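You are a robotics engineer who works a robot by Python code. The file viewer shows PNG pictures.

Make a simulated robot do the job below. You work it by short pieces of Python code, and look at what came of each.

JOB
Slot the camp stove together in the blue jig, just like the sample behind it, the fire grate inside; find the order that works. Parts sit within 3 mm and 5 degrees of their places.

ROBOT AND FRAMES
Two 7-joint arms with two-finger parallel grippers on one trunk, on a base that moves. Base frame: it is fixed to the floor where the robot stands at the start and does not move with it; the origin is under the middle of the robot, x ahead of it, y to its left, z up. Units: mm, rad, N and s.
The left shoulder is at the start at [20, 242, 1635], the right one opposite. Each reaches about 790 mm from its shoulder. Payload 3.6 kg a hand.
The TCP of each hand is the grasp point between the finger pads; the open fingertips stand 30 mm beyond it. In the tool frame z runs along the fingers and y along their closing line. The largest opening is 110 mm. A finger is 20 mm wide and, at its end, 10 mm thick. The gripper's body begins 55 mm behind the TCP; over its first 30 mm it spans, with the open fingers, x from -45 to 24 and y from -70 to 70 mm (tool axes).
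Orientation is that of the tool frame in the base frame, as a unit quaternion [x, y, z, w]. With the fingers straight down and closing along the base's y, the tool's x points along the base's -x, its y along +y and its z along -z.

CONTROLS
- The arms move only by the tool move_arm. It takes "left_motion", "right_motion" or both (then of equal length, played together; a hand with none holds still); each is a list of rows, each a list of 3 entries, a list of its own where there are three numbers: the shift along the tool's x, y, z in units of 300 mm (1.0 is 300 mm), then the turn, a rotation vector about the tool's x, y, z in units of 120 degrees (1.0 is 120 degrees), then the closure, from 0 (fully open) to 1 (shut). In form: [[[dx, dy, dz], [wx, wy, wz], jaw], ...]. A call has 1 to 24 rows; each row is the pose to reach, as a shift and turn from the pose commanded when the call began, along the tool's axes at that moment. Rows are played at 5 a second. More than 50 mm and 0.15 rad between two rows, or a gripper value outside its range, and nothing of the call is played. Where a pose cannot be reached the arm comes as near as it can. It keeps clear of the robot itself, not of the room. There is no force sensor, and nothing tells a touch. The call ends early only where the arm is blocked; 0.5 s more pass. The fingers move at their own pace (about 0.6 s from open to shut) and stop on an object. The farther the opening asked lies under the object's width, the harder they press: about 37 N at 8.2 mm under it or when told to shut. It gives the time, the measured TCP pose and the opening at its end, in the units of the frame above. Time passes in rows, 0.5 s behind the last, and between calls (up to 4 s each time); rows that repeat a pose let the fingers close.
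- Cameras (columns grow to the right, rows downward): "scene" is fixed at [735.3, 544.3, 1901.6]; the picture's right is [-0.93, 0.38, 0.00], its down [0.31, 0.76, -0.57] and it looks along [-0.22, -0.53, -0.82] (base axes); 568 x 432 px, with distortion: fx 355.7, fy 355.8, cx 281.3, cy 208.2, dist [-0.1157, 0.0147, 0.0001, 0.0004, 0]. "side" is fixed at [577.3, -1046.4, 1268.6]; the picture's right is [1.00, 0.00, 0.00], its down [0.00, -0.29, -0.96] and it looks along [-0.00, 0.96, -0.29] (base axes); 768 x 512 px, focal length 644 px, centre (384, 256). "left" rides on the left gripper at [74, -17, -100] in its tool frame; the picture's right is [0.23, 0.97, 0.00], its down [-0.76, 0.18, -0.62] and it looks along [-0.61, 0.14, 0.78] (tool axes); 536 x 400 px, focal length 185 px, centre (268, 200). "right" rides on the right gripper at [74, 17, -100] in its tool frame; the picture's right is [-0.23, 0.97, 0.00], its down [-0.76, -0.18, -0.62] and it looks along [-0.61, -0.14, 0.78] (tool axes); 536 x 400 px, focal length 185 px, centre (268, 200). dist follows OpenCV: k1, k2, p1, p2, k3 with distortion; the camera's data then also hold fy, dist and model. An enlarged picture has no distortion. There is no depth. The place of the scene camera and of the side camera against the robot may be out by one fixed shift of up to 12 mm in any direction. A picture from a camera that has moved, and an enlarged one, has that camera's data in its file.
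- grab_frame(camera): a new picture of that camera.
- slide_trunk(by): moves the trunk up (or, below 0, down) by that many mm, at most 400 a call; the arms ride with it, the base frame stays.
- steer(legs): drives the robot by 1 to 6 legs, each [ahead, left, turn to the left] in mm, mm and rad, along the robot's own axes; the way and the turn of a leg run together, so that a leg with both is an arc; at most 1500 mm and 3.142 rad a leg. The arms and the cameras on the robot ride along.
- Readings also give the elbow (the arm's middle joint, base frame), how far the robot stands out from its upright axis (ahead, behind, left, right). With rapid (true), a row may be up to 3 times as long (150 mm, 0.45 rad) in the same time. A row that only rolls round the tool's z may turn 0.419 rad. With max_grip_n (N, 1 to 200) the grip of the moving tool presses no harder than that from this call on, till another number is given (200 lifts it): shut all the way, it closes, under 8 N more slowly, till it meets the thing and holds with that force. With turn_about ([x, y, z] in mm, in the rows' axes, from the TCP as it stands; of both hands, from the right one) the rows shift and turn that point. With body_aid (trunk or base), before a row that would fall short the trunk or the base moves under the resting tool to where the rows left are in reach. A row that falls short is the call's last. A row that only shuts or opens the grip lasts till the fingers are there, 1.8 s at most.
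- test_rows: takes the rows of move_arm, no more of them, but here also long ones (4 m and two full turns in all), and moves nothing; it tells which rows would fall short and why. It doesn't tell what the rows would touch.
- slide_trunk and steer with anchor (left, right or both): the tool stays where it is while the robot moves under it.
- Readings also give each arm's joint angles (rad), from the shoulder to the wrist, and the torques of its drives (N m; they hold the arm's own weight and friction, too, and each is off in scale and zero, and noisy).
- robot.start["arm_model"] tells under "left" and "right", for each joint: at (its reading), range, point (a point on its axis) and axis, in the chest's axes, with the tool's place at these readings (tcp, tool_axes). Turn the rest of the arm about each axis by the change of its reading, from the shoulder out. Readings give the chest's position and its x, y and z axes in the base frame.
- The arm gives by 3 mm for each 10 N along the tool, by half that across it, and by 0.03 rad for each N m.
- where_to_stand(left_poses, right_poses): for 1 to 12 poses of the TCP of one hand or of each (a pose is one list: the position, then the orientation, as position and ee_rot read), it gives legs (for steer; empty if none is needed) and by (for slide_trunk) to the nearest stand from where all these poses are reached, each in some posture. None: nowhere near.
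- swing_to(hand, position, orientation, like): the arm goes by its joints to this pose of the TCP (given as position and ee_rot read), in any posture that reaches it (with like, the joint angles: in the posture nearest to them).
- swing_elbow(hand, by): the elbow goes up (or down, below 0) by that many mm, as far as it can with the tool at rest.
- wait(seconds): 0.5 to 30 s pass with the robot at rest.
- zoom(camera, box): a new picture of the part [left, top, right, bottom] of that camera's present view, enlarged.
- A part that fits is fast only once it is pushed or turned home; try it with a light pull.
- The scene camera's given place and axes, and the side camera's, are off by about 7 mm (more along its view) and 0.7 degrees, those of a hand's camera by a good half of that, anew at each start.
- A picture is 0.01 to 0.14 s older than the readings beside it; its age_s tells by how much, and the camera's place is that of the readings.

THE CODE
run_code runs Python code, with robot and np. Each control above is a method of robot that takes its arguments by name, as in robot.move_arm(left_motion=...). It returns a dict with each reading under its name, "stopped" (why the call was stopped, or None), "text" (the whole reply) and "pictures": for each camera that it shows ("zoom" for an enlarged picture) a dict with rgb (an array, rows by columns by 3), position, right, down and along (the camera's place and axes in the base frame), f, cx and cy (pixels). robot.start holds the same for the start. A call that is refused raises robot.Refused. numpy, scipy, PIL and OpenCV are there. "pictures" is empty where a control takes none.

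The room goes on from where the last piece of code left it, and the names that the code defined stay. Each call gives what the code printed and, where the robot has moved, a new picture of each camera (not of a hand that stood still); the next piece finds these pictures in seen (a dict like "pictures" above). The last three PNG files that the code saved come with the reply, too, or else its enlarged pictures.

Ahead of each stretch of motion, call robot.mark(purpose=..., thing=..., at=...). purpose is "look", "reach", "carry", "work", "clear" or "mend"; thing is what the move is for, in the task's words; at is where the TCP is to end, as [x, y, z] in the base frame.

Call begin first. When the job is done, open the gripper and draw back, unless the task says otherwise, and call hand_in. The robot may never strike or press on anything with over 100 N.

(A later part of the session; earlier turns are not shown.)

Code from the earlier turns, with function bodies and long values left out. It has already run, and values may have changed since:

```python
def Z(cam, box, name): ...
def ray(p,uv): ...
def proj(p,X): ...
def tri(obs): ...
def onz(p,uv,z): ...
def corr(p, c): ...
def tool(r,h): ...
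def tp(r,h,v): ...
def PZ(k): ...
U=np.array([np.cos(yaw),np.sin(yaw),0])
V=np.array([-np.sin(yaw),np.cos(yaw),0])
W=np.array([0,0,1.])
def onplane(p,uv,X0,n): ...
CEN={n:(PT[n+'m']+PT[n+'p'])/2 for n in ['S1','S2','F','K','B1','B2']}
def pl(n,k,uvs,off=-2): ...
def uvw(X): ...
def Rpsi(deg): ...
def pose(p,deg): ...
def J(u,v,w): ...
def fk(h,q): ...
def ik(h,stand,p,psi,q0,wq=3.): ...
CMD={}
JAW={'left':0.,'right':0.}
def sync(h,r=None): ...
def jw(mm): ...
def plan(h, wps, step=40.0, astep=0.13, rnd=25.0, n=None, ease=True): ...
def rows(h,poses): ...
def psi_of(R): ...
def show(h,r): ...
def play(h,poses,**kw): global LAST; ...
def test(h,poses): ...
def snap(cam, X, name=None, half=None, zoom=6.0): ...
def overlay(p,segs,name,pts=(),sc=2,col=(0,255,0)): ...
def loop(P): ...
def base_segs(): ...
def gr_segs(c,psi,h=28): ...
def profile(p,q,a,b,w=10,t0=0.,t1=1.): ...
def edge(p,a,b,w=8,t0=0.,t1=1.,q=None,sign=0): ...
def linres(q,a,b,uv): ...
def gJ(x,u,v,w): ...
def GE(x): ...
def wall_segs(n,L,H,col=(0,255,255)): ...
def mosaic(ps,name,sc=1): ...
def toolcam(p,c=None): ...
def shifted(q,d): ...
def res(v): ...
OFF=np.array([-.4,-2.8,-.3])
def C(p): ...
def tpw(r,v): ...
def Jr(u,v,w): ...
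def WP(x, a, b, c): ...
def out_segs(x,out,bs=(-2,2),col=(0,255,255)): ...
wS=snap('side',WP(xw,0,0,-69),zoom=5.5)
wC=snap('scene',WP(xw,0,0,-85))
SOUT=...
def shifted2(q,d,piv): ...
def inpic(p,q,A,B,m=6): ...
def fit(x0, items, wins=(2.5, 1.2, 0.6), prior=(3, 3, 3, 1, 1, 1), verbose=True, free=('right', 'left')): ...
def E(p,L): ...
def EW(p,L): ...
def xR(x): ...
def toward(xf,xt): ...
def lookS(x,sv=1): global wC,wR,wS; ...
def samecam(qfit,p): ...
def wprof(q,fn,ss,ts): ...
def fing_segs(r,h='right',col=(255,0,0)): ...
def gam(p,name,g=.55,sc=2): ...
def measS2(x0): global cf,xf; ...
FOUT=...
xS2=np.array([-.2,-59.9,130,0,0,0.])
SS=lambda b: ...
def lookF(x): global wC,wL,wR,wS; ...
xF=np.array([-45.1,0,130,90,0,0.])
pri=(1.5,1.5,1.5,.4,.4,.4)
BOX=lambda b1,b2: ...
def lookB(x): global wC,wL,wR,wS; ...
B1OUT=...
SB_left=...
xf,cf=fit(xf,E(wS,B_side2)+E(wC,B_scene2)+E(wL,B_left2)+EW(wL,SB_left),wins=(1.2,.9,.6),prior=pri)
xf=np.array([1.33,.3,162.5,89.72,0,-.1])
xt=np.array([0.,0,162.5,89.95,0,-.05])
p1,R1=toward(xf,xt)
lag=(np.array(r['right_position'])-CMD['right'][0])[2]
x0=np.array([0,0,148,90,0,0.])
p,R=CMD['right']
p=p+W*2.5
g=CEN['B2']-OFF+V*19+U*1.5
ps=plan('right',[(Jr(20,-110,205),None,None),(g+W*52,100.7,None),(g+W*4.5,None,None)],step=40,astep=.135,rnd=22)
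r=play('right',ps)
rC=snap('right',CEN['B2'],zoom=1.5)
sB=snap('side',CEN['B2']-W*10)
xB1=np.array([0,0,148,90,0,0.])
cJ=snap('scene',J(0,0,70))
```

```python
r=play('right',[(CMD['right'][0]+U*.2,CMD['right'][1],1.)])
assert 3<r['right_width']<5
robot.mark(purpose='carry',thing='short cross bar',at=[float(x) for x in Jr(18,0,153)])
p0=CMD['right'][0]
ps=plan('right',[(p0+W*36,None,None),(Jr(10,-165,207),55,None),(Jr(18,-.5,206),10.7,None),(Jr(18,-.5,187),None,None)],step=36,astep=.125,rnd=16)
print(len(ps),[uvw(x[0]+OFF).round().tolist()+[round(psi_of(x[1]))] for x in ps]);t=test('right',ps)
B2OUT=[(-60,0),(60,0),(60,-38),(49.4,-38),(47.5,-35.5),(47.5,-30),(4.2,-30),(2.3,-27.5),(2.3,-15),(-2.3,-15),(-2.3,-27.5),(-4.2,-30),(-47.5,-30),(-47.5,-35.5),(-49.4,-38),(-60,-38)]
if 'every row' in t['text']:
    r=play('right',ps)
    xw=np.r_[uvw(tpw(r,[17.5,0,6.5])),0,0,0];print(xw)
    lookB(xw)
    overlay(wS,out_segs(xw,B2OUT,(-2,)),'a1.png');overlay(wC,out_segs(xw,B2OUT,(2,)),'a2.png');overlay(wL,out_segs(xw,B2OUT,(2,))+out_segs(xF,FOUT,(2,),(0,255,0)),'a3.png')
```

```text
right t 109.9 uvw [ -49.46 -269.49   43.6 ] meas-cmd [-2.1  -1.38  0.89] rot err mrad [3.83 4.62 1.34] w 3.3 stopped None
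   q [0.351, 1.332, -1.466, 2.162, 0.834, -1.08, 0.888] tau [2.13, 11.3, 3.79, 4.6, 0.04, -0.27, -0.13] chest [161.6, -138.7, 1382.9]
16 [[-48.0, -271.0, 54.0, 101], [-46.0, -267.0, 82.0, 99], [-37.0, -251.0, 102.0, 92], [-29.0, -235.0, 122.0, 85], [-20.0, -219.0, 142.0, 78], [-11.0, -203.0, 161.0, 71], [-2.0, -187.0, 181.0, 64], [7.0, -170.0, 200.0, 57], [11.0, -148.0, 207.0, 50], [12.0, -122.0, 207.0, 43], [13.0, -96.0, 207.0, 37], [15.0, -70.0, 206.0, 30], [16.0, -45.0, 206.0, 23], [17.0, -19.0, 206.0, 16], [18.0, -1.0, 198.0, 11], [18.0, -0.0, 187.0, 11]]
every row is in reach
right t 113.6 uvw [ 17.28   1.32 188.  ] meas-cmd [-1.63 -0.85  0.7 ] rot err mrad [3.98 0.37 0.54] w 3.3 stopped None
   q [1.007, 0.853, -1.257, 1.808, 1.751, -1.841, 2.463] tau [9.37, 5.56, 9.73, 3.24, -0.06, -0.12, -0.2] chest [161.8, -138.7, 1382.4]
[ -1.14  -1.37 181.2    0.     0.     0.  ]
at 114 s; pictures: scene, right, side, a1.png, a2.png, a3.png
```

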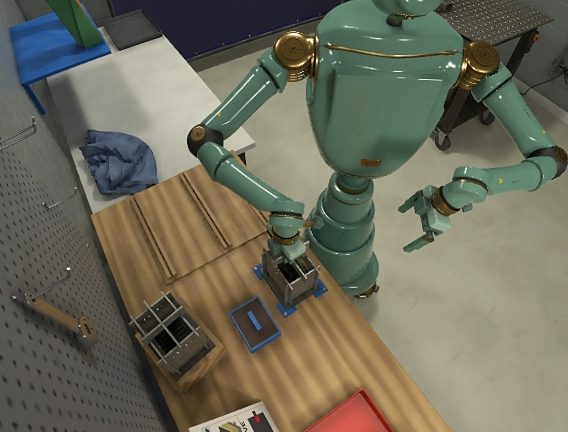

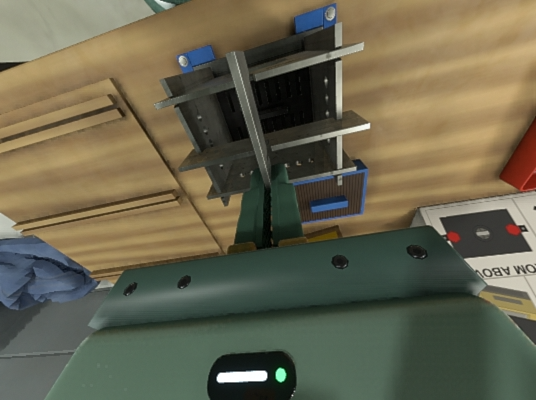

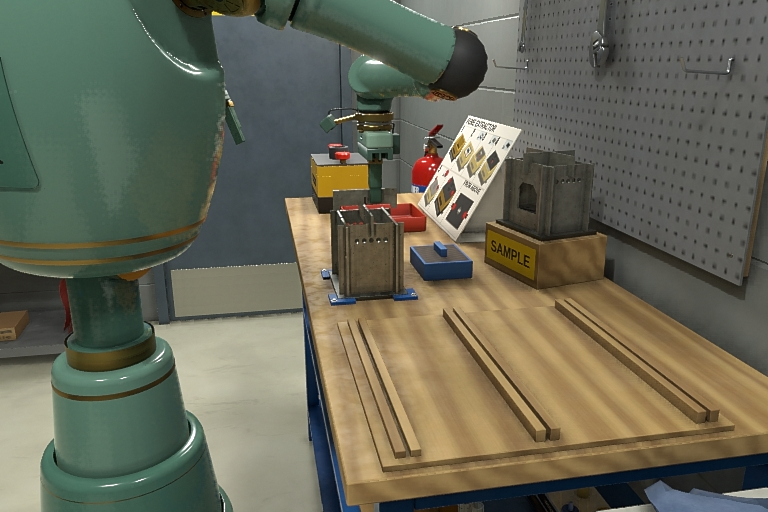

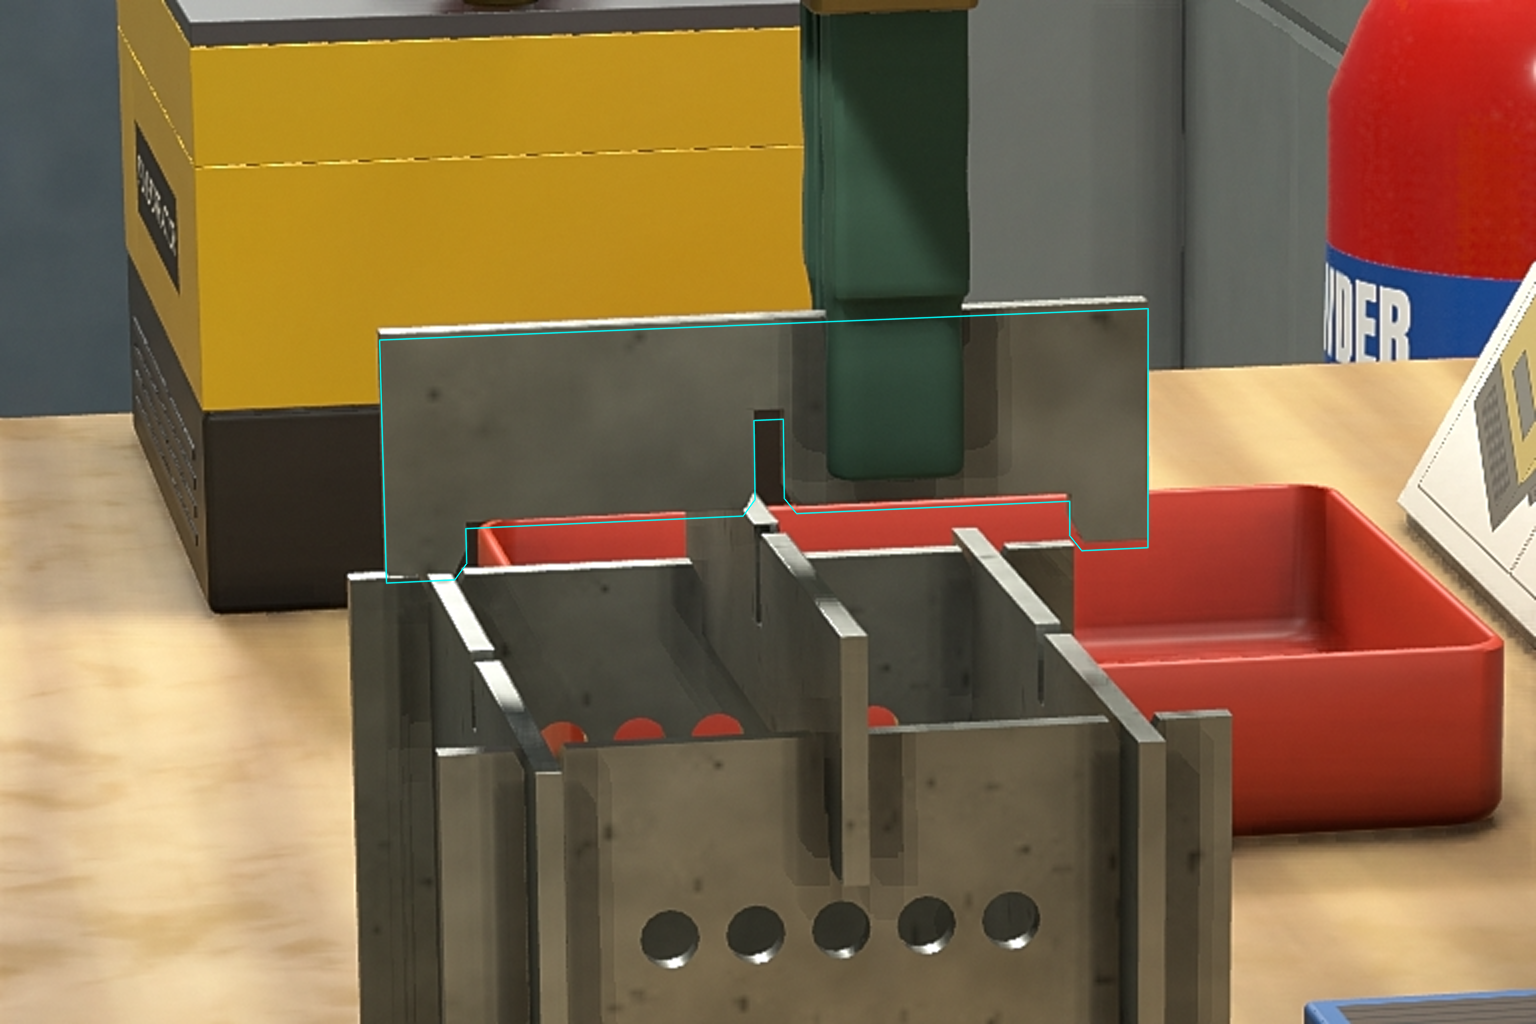

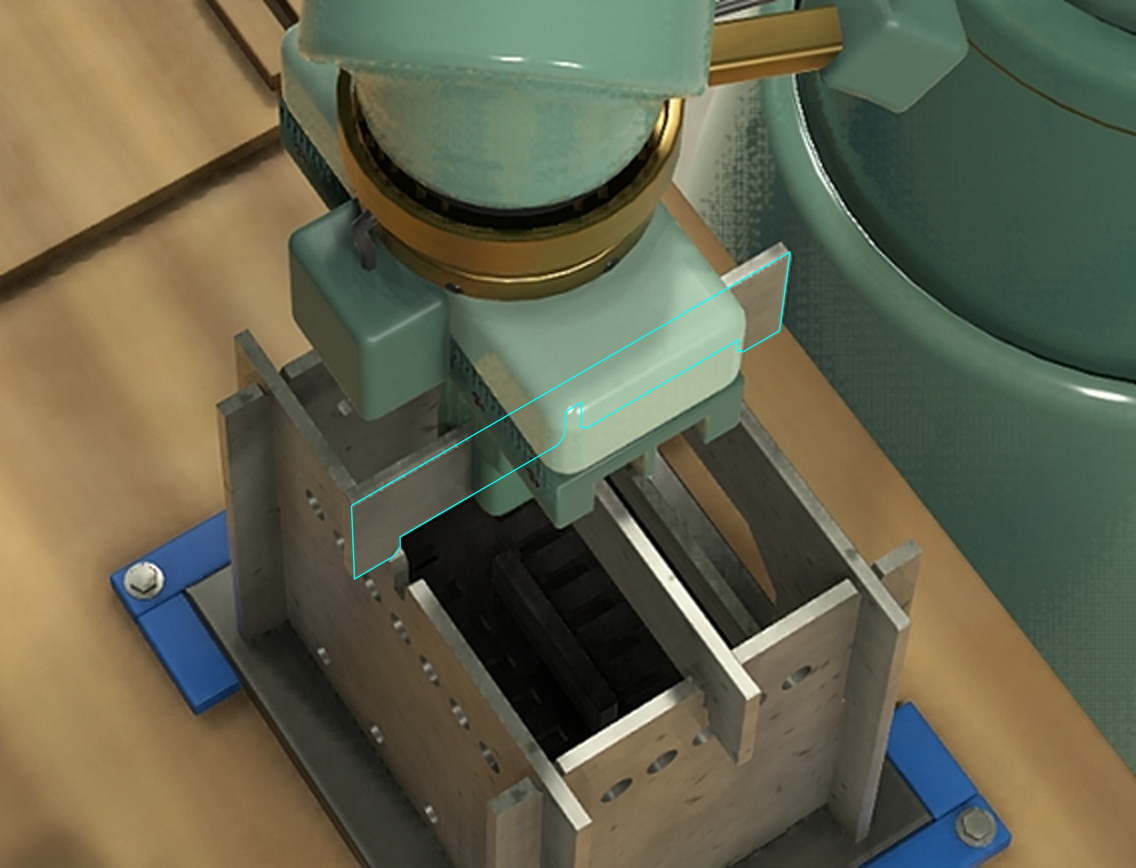

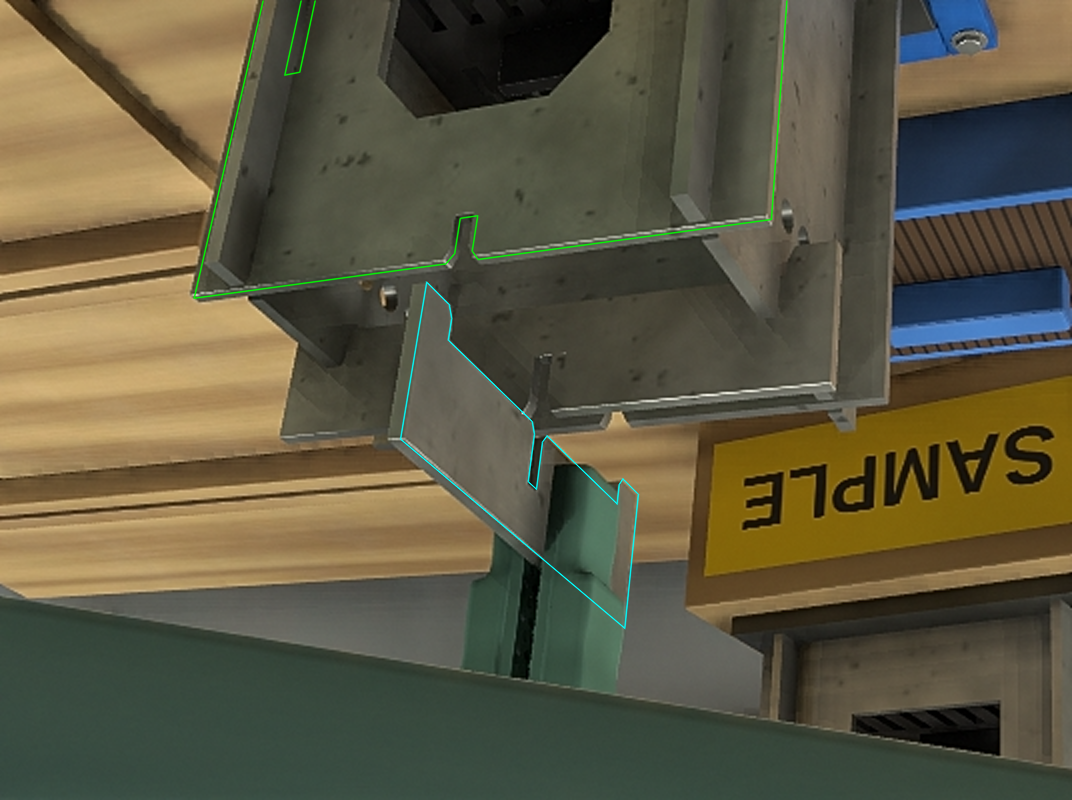

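```python
D_side=[((-57,2,0),(-30,2,0)),((-25,2,0),(2,2,0)),((36,2,0),(57,2,0)),((60,-2,-3),(60,-2,-26)),((-60,2,-2),(-60,2,-10)),((-60,2,-14),(-60,2,-34)),((8,-2,-30),(44,-2,-30)),((-43,-2,-30),(-16,-2,-30)),((51,-2,-38),(58,-2,-38))]
D_scene=[((-58,-2,0),(-45,-2,0)),((-58,2,0),(-46,2,0)),((-60,2,-3),(-60,2,-35)),((-58,2,-38),(-51,2,-38)),((32,-2,0),(58,-2,0)),((32,2,0),(58,2,0)),((30,2,-30),(45,2,-30)),((60,-2,-3),(60,-2,-35))]
D_left=[((-60,-2,-3),(-60,-2,-35)),((-60,2,-3),(-60,2,-35)),((-50,-2,0),(-10,-2,0)),((-44,2,-30),(-10,2,-30)),((60,2,-3),(60,2,-35))]
SD_left=SB_left[:2]+SB_left[4:]+[((2,10,148),(2,70,148)),((2,75,115),(2,75,145)),((-2,-75,133),(-2,-75,146))]
def measD(x0,side=D_side,scene=D_scene,left=D_left):
    global xf,cf
    xf,cf=fit(x0,E(wS,side)+E(wC,scene),wins=(1.6,1.,.6),prior=pri)
    xf,cf=fit(xf,E(wS,side)+E(wC,scene)+E(wL,left)+EW(wL,SD_left),wins=(1.2,.9,.6),prior=pri)
    print('feet',uvw(WP(xf,-45,0,-30)),uvw(WP(xf,45,0,-30)))
measD(xw+[0,-.3,1,0,0,0])
if np.linalg.norm(xf[:3]-xw[:3])<2.5:
    robot.mark(purpose='work',thing='short cross bar',at=[float(x) for x in Jr(18,0,153)])
    xt=np.r_[xf[0]*.35,xf[1]*.35,180.5,xf[3]*.2,xf[4],xf[5]*.3]
    p1,R1=toward(xf,xt)
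    r=play('right',[(p1+W*1.,R1,1.)]+[(p1-W*d,R1,1.) for d in (0,2,5,9,13.5)])
    x0=np.array([0,0,167,0,0,0.]);lookB(x0)
    overlay(wS,out_segs(x0,B2OUT,(-2,)),'a1.png');overlay(wC,out_segs(x0,B2OUT,(2,)),'a2.png');overlay(wL,out_segs(x0,B2OUT,(2,))+out_segs(xF,FOUT,(2,),(0,255,0)),'a3.png')
```

```text
pose [ -0.95  -0.48 182.19  -0.03   0.    -0.13] sd [0.07 0.12 0.05 0.11 0.29 0.07] cam [] []
   scene [-0.06  0.16  0.04 -0.1   0.01 -0.17  0.1   0.43]
   side [ 0.01 -0.02  0.01  0.05 -0.03  0.02  0.01  0.   -0.02]
pose [ -0.94  -0.48 182.19  -0.03  -0.02  -0.12] sd [0.07 0.11 0.05 0.11 0.29 0.07] cam ['left'] [-2.74  1.11  3.24 -0.31  2.24  1.79]
   left [-0.02  0.07  0.04  0.14  0.03  0.13 -0.49 -0.09 -0.15  0.05 -0.71 -0.02]
   scene [-0.07  0.15  0.03 -0.12  0.01 -0.17  0.09  0.43]
   side [ 0.02 -0.01  0.02  0.05 -0.02  0.02  0.02  0.01 -0.02]
feet [-45.88  -0.47 152.1 ] [ 44.12  -0.51 152.29]
right t 115.0 uvw [ 18.03   2.61 172.6 ] meas-cmd [-1.5   0.11  0.52] rot err mrad [ 5.97 -0.91 -1.07] w 3.3 stopped None
   q [0.979, 0.84, -1.258, 1.778, 1.71, -1.808, 2.431] tau [9.16, 4.32, 9.08, 3.63, -0.11, -0.09, -0.11] chest [161.7, -138.3, 1382.4]
at 115 s; pictures: scene, right, side, a1.png, a2.png, a3.png
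```

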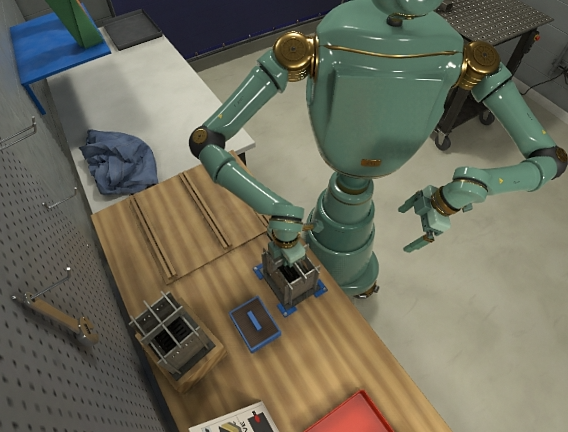

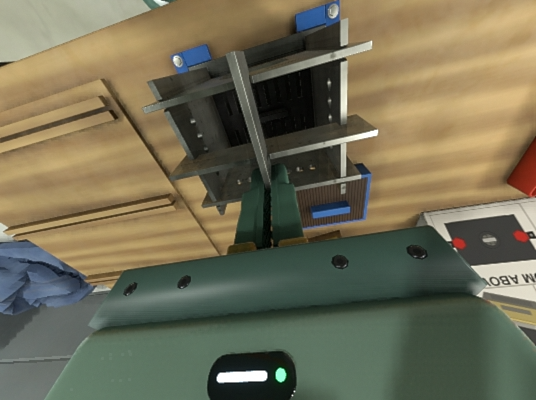

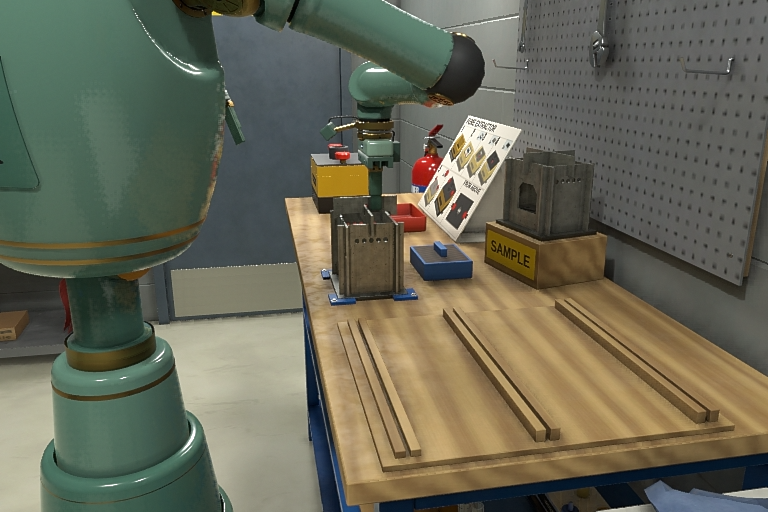

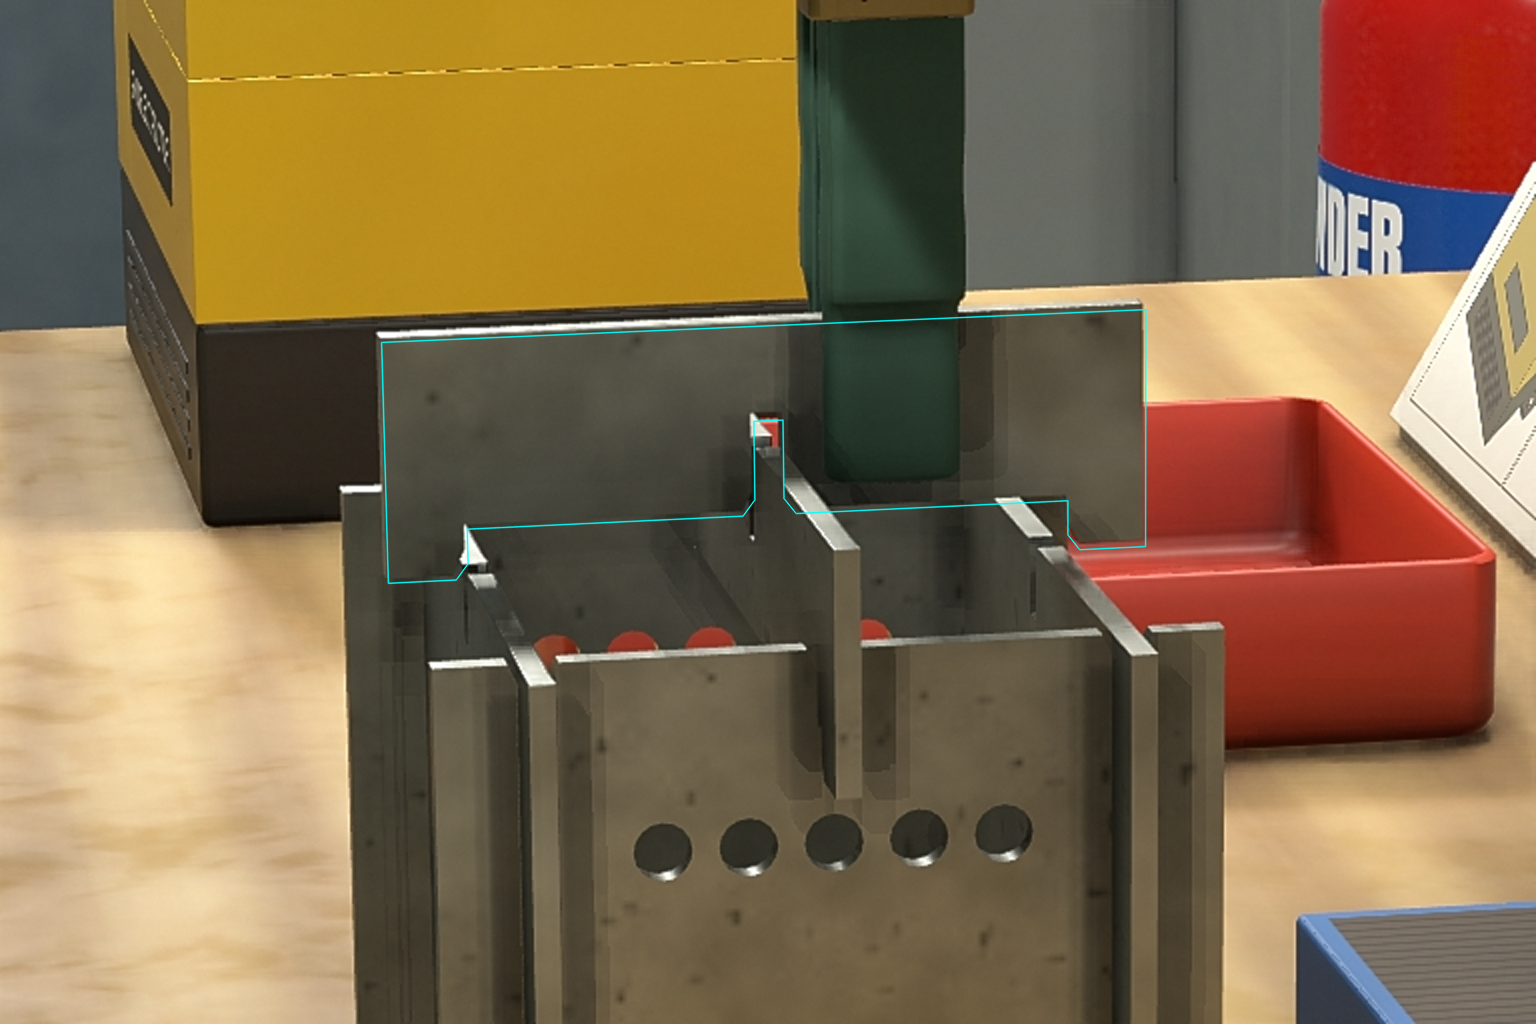

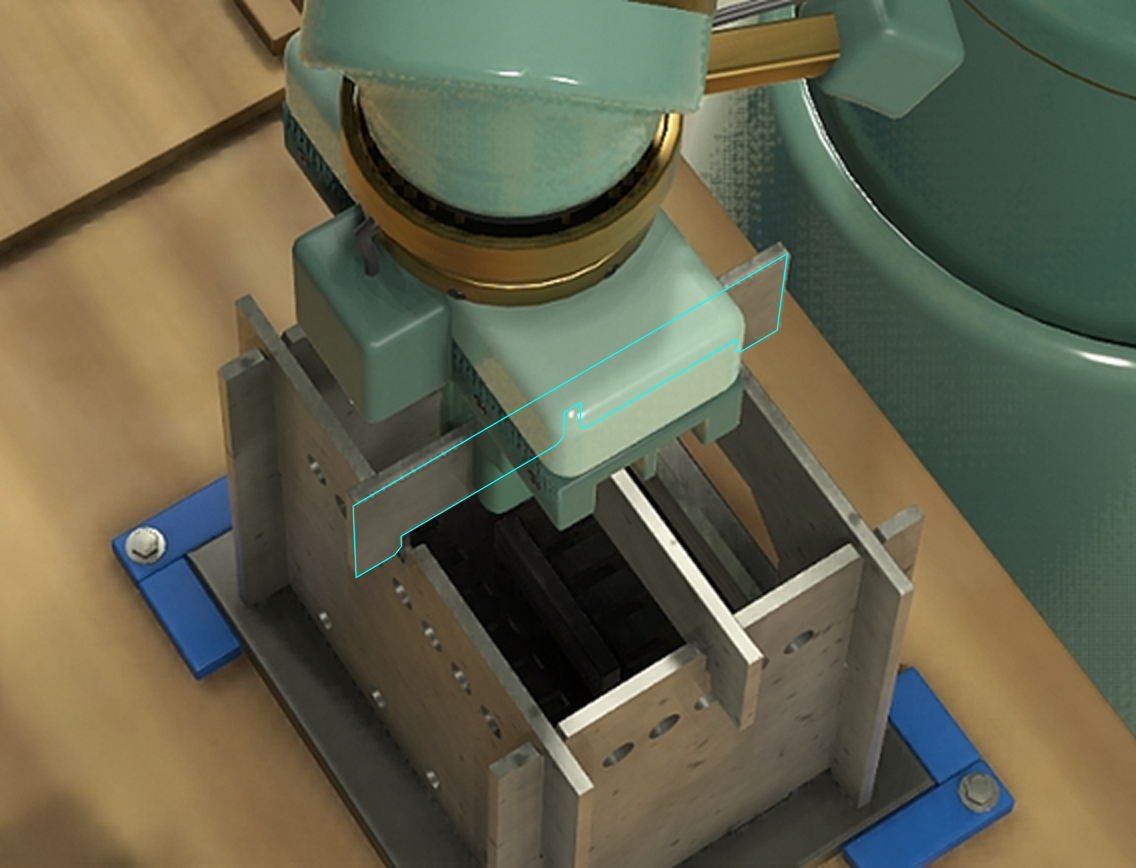

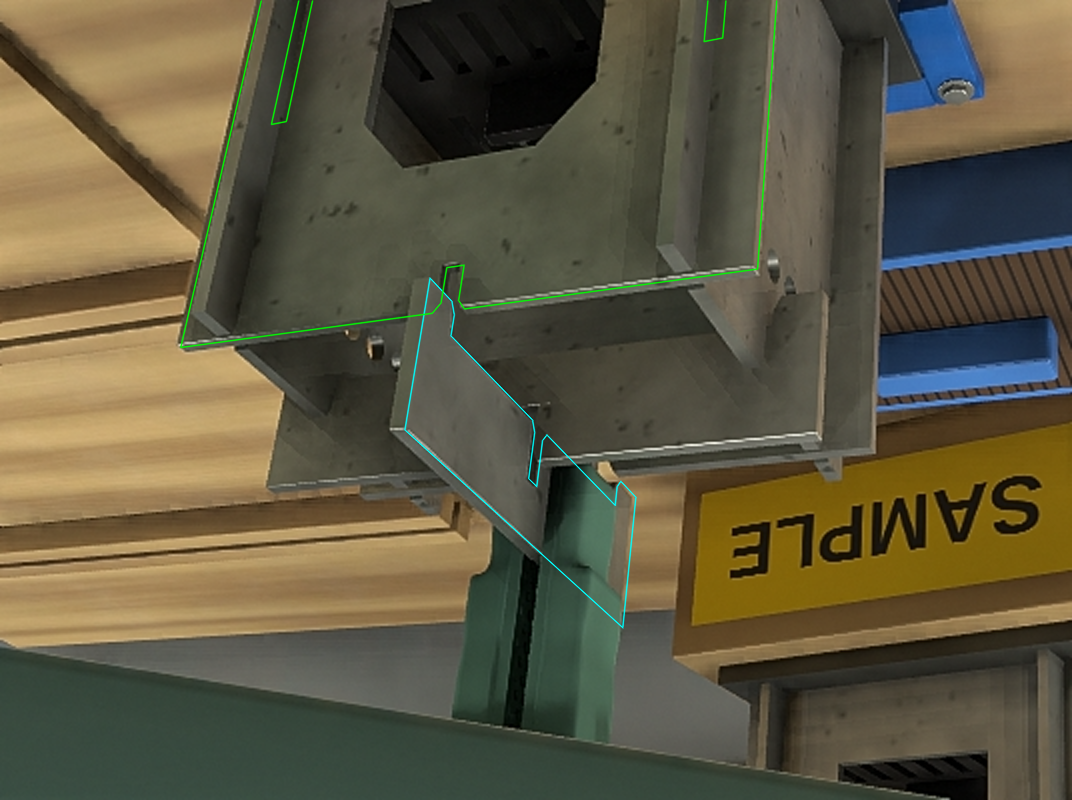

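```python
measD(np.array([-.3,.1,167.7,0,0,0.]),side=D_side[:6])
assert np.linalg.norm(xf[:2])<1.2 and abs(xf[2]-167.5)<1.2
xt=np.r_[0,0,xf[2],xf[3]*.3,xf[4],xf[5]*.3]
p1,R1=toward(xf,xt)
r=play('right',[(p1-W*d,R1,1.) for d in (1.5,3.5,6,8.5,11,13.5)])
lag=(np.array(r['right_position'])-CMD['right'][0])[2];print(lag)
if lag<3.:
    r=play('right',[(p1-W*d,R1,1.) for d in (16.5,19.5,xf[2]-148+2.3)])
x0=np.array([0,0,148,0,0,0.]);lookB(x0)
overlay(wS,out_segs(x0,B2OUT,(-2,)),'a1.png');overlay(wC,out_segs(x0,B2OUT,(2,)),'a2.png');overlay(wL,[],'a3.png')
```

```text
pose [ -0.25   0.5  167.53  -0.12  -0.36   0.37] sd [0.09 0.14 0.08 0.11 0.36 0.1 ] cam [] []
   scene [-0.21  0.09 -0.1   0.07  0.05 -0.12 -0.    0.11]
   side [ 0.01 -0.26  0.03  0.01  0.06 -0.07]
pose [ -0.21   0.6  167.4   -0.28  -0.54   0.48] sd [0.1  0.1  0.08 0.09 0.3  0.1 ] cam ['left'] [-1.77 -1.48  0.62  6.63 -3.67  3.27]
   left [-0.    0.1  -0.03 -0.01 -0.    0.05  0.1   0.01  0.27 -0.15  0.04  0.27 -0.56 -0.55]
   scene [ 0.02 -0.02  0.02  0.2   0.11 -0.06 -0.02  0.04]
   side [ 0.01 -0.32  0.03  0.05  0.07 -0.08]
feet [-45.46   0.53 137.78] [ 44.54   0.1  137.02]
right t 116.6 uvw [ 17.43   1.6  159.7 ] meas-cmd [-2.28 -0.36  1.01] rot err mrad [-1.64  0.26  0.32] w 3.3 stopped None
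   q [0.949, 0.836, -1.258, 1.768, 1.66, -1.77, 2.409] tau [9.06, 6.05, 8.95, 2.6, -0.07, -0.11, -0.2] chest [161.7, -138.3, 1382.4]
1.006477787256017
right t 117.4 uvw [ 17.2    1.95 153.5 ] meas-cmd [-2.52 -0.01  3.  ] rot err mrad [-4.01  4.05  2.31] w 3.3 stopped None
   q [0.937, 0.831, -1.257, 1.752, 1.649, -1.752, 2.393] tau [7.24, 5.39, 7.3, 3.25, 0.14, -0.08, -0.18] chest [161.6, -138.5, 1382.4]
at 117 s; pictures: scene, right, side, a1.png, a2.png, a3.png
```

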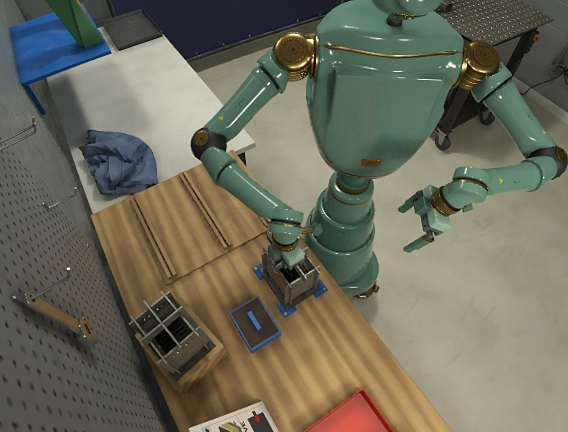

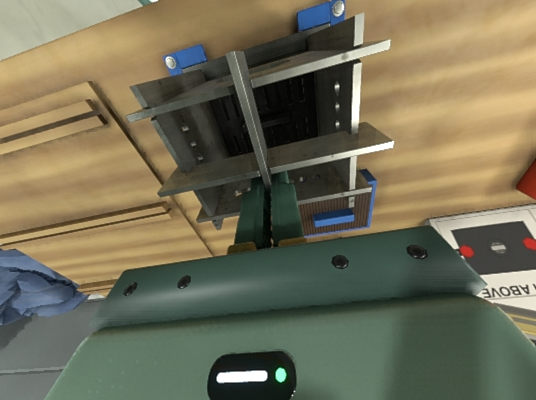

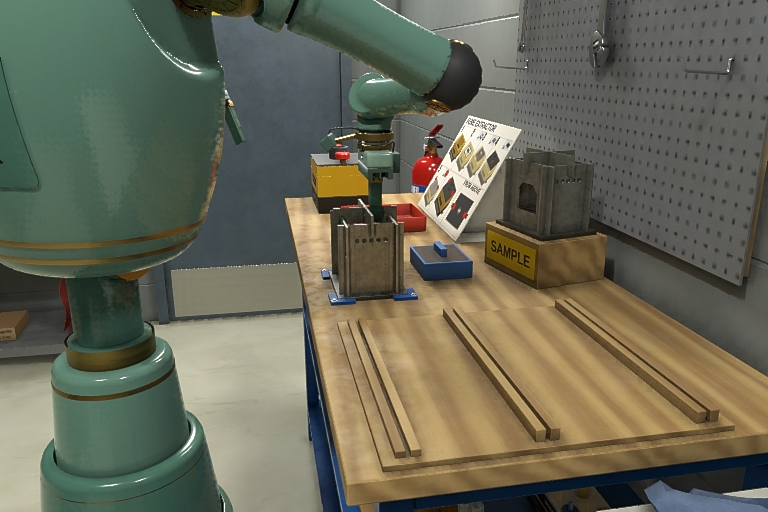

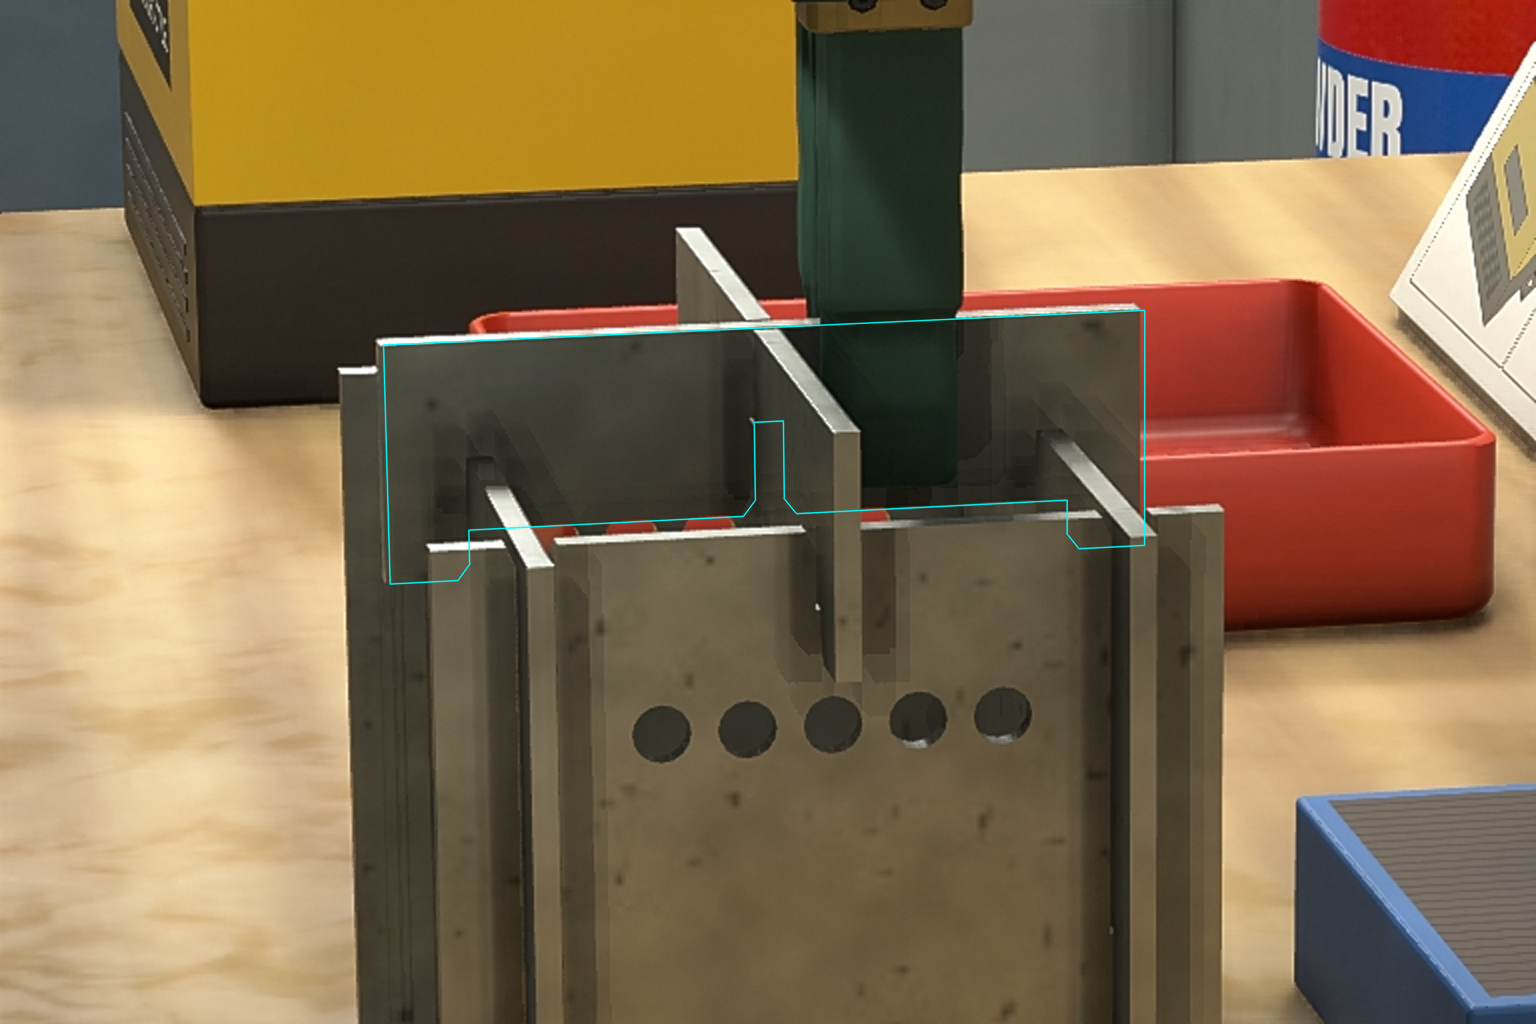

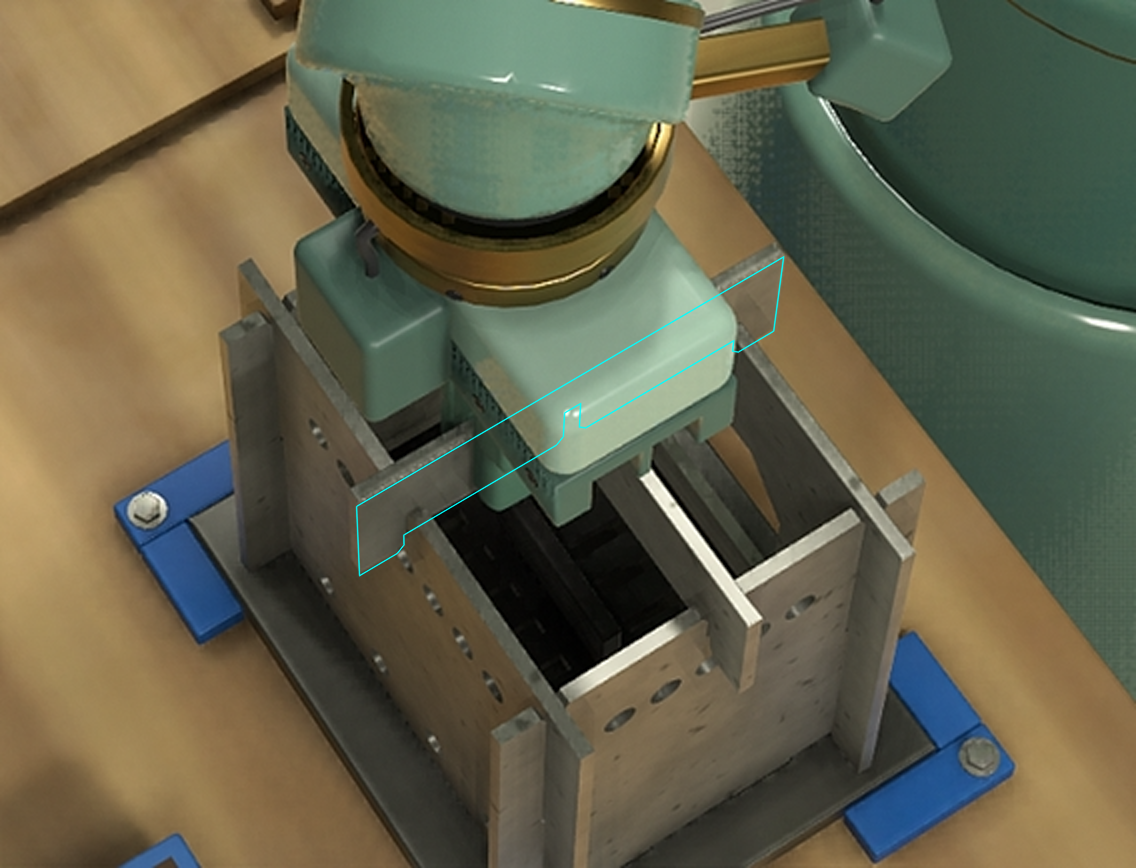

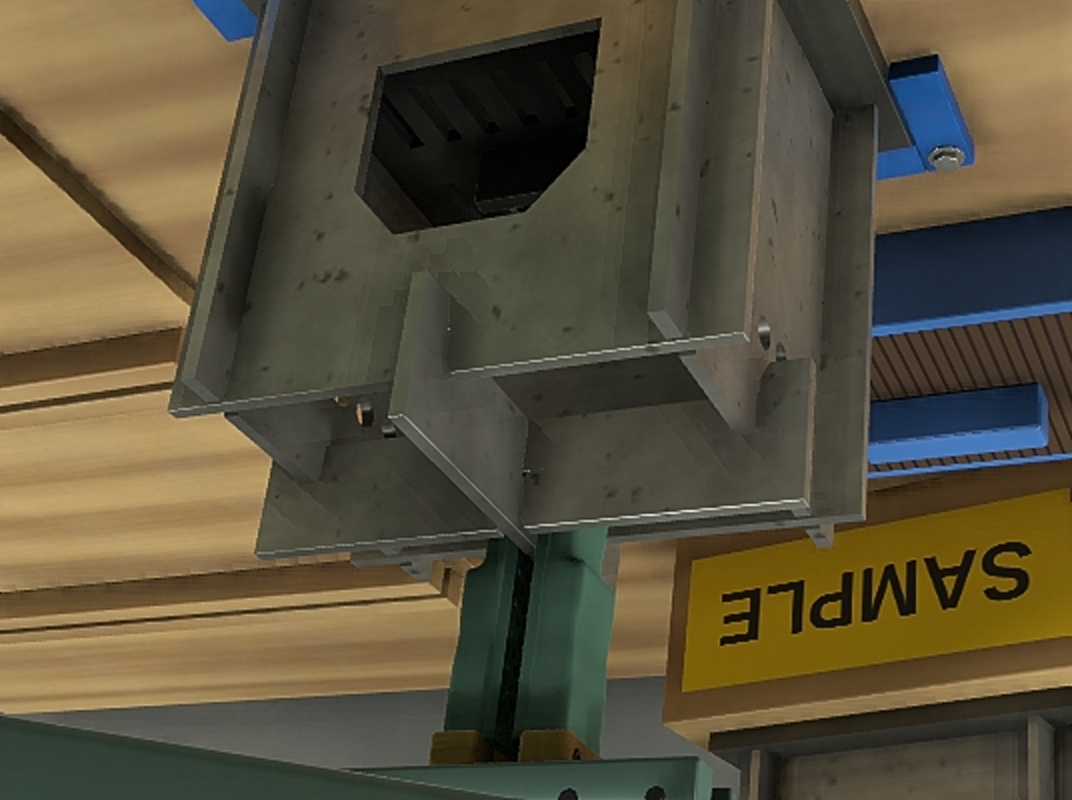

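```python
p,R=CMD['right'];p=p+W*1.8
pe=Jr(95,-190,260)
robot.mark(purpose='clear',thing='camp stove',at=[float(x) for x in pe])
ps=[(p,R,1.),(p,R,jw(14)),(p,R,jw(30))];JAW['right']=jw(30)
ps+=plan('right',[(p+W*68,None,jw(34)),(pe,30,0.)],step=32,rnd=18)
t=test('right',ps)
if 'every row' in t['text']: r=play('right',ps)
xB2=np.array([0,0,148,0,0,0.])
fS=snap('side',J(0,0,70),zoom=4.5);fC=snap('scene',J(0,0,75),zoom=5.5);fR=snap('right',J(0,0,90),zoom=2.5)
overlay(fS,out_segs(xS2,SOUT,(-2,))+out_segs(xB2,B2OUT,(-2,))+base_segs()[:4],'a1.png');gam(fC,'a2.png',g=.7);gam(fR,'a3.png',g=.7)
```

```text
every row is in reach
right t 121.2 uvw [  94.84 -187.66  261.  ] meas-cmd [-1.07 -0.34  0.7 ] rot err mrad [-4.38  0.9  -2.24] w 110.0 stopped None
   q [0.92, 1.576, -1.143, 2.152, 1.916, -1.618, 1.71] tau [3.77, 9.85, 8.21, 0.37, -0.11, -0.35, -0.11] chest [161.6, -138.7, 1382.4]
at 121 s; pictures: scene, right, side, a1.png, a2.png, a3.png
```

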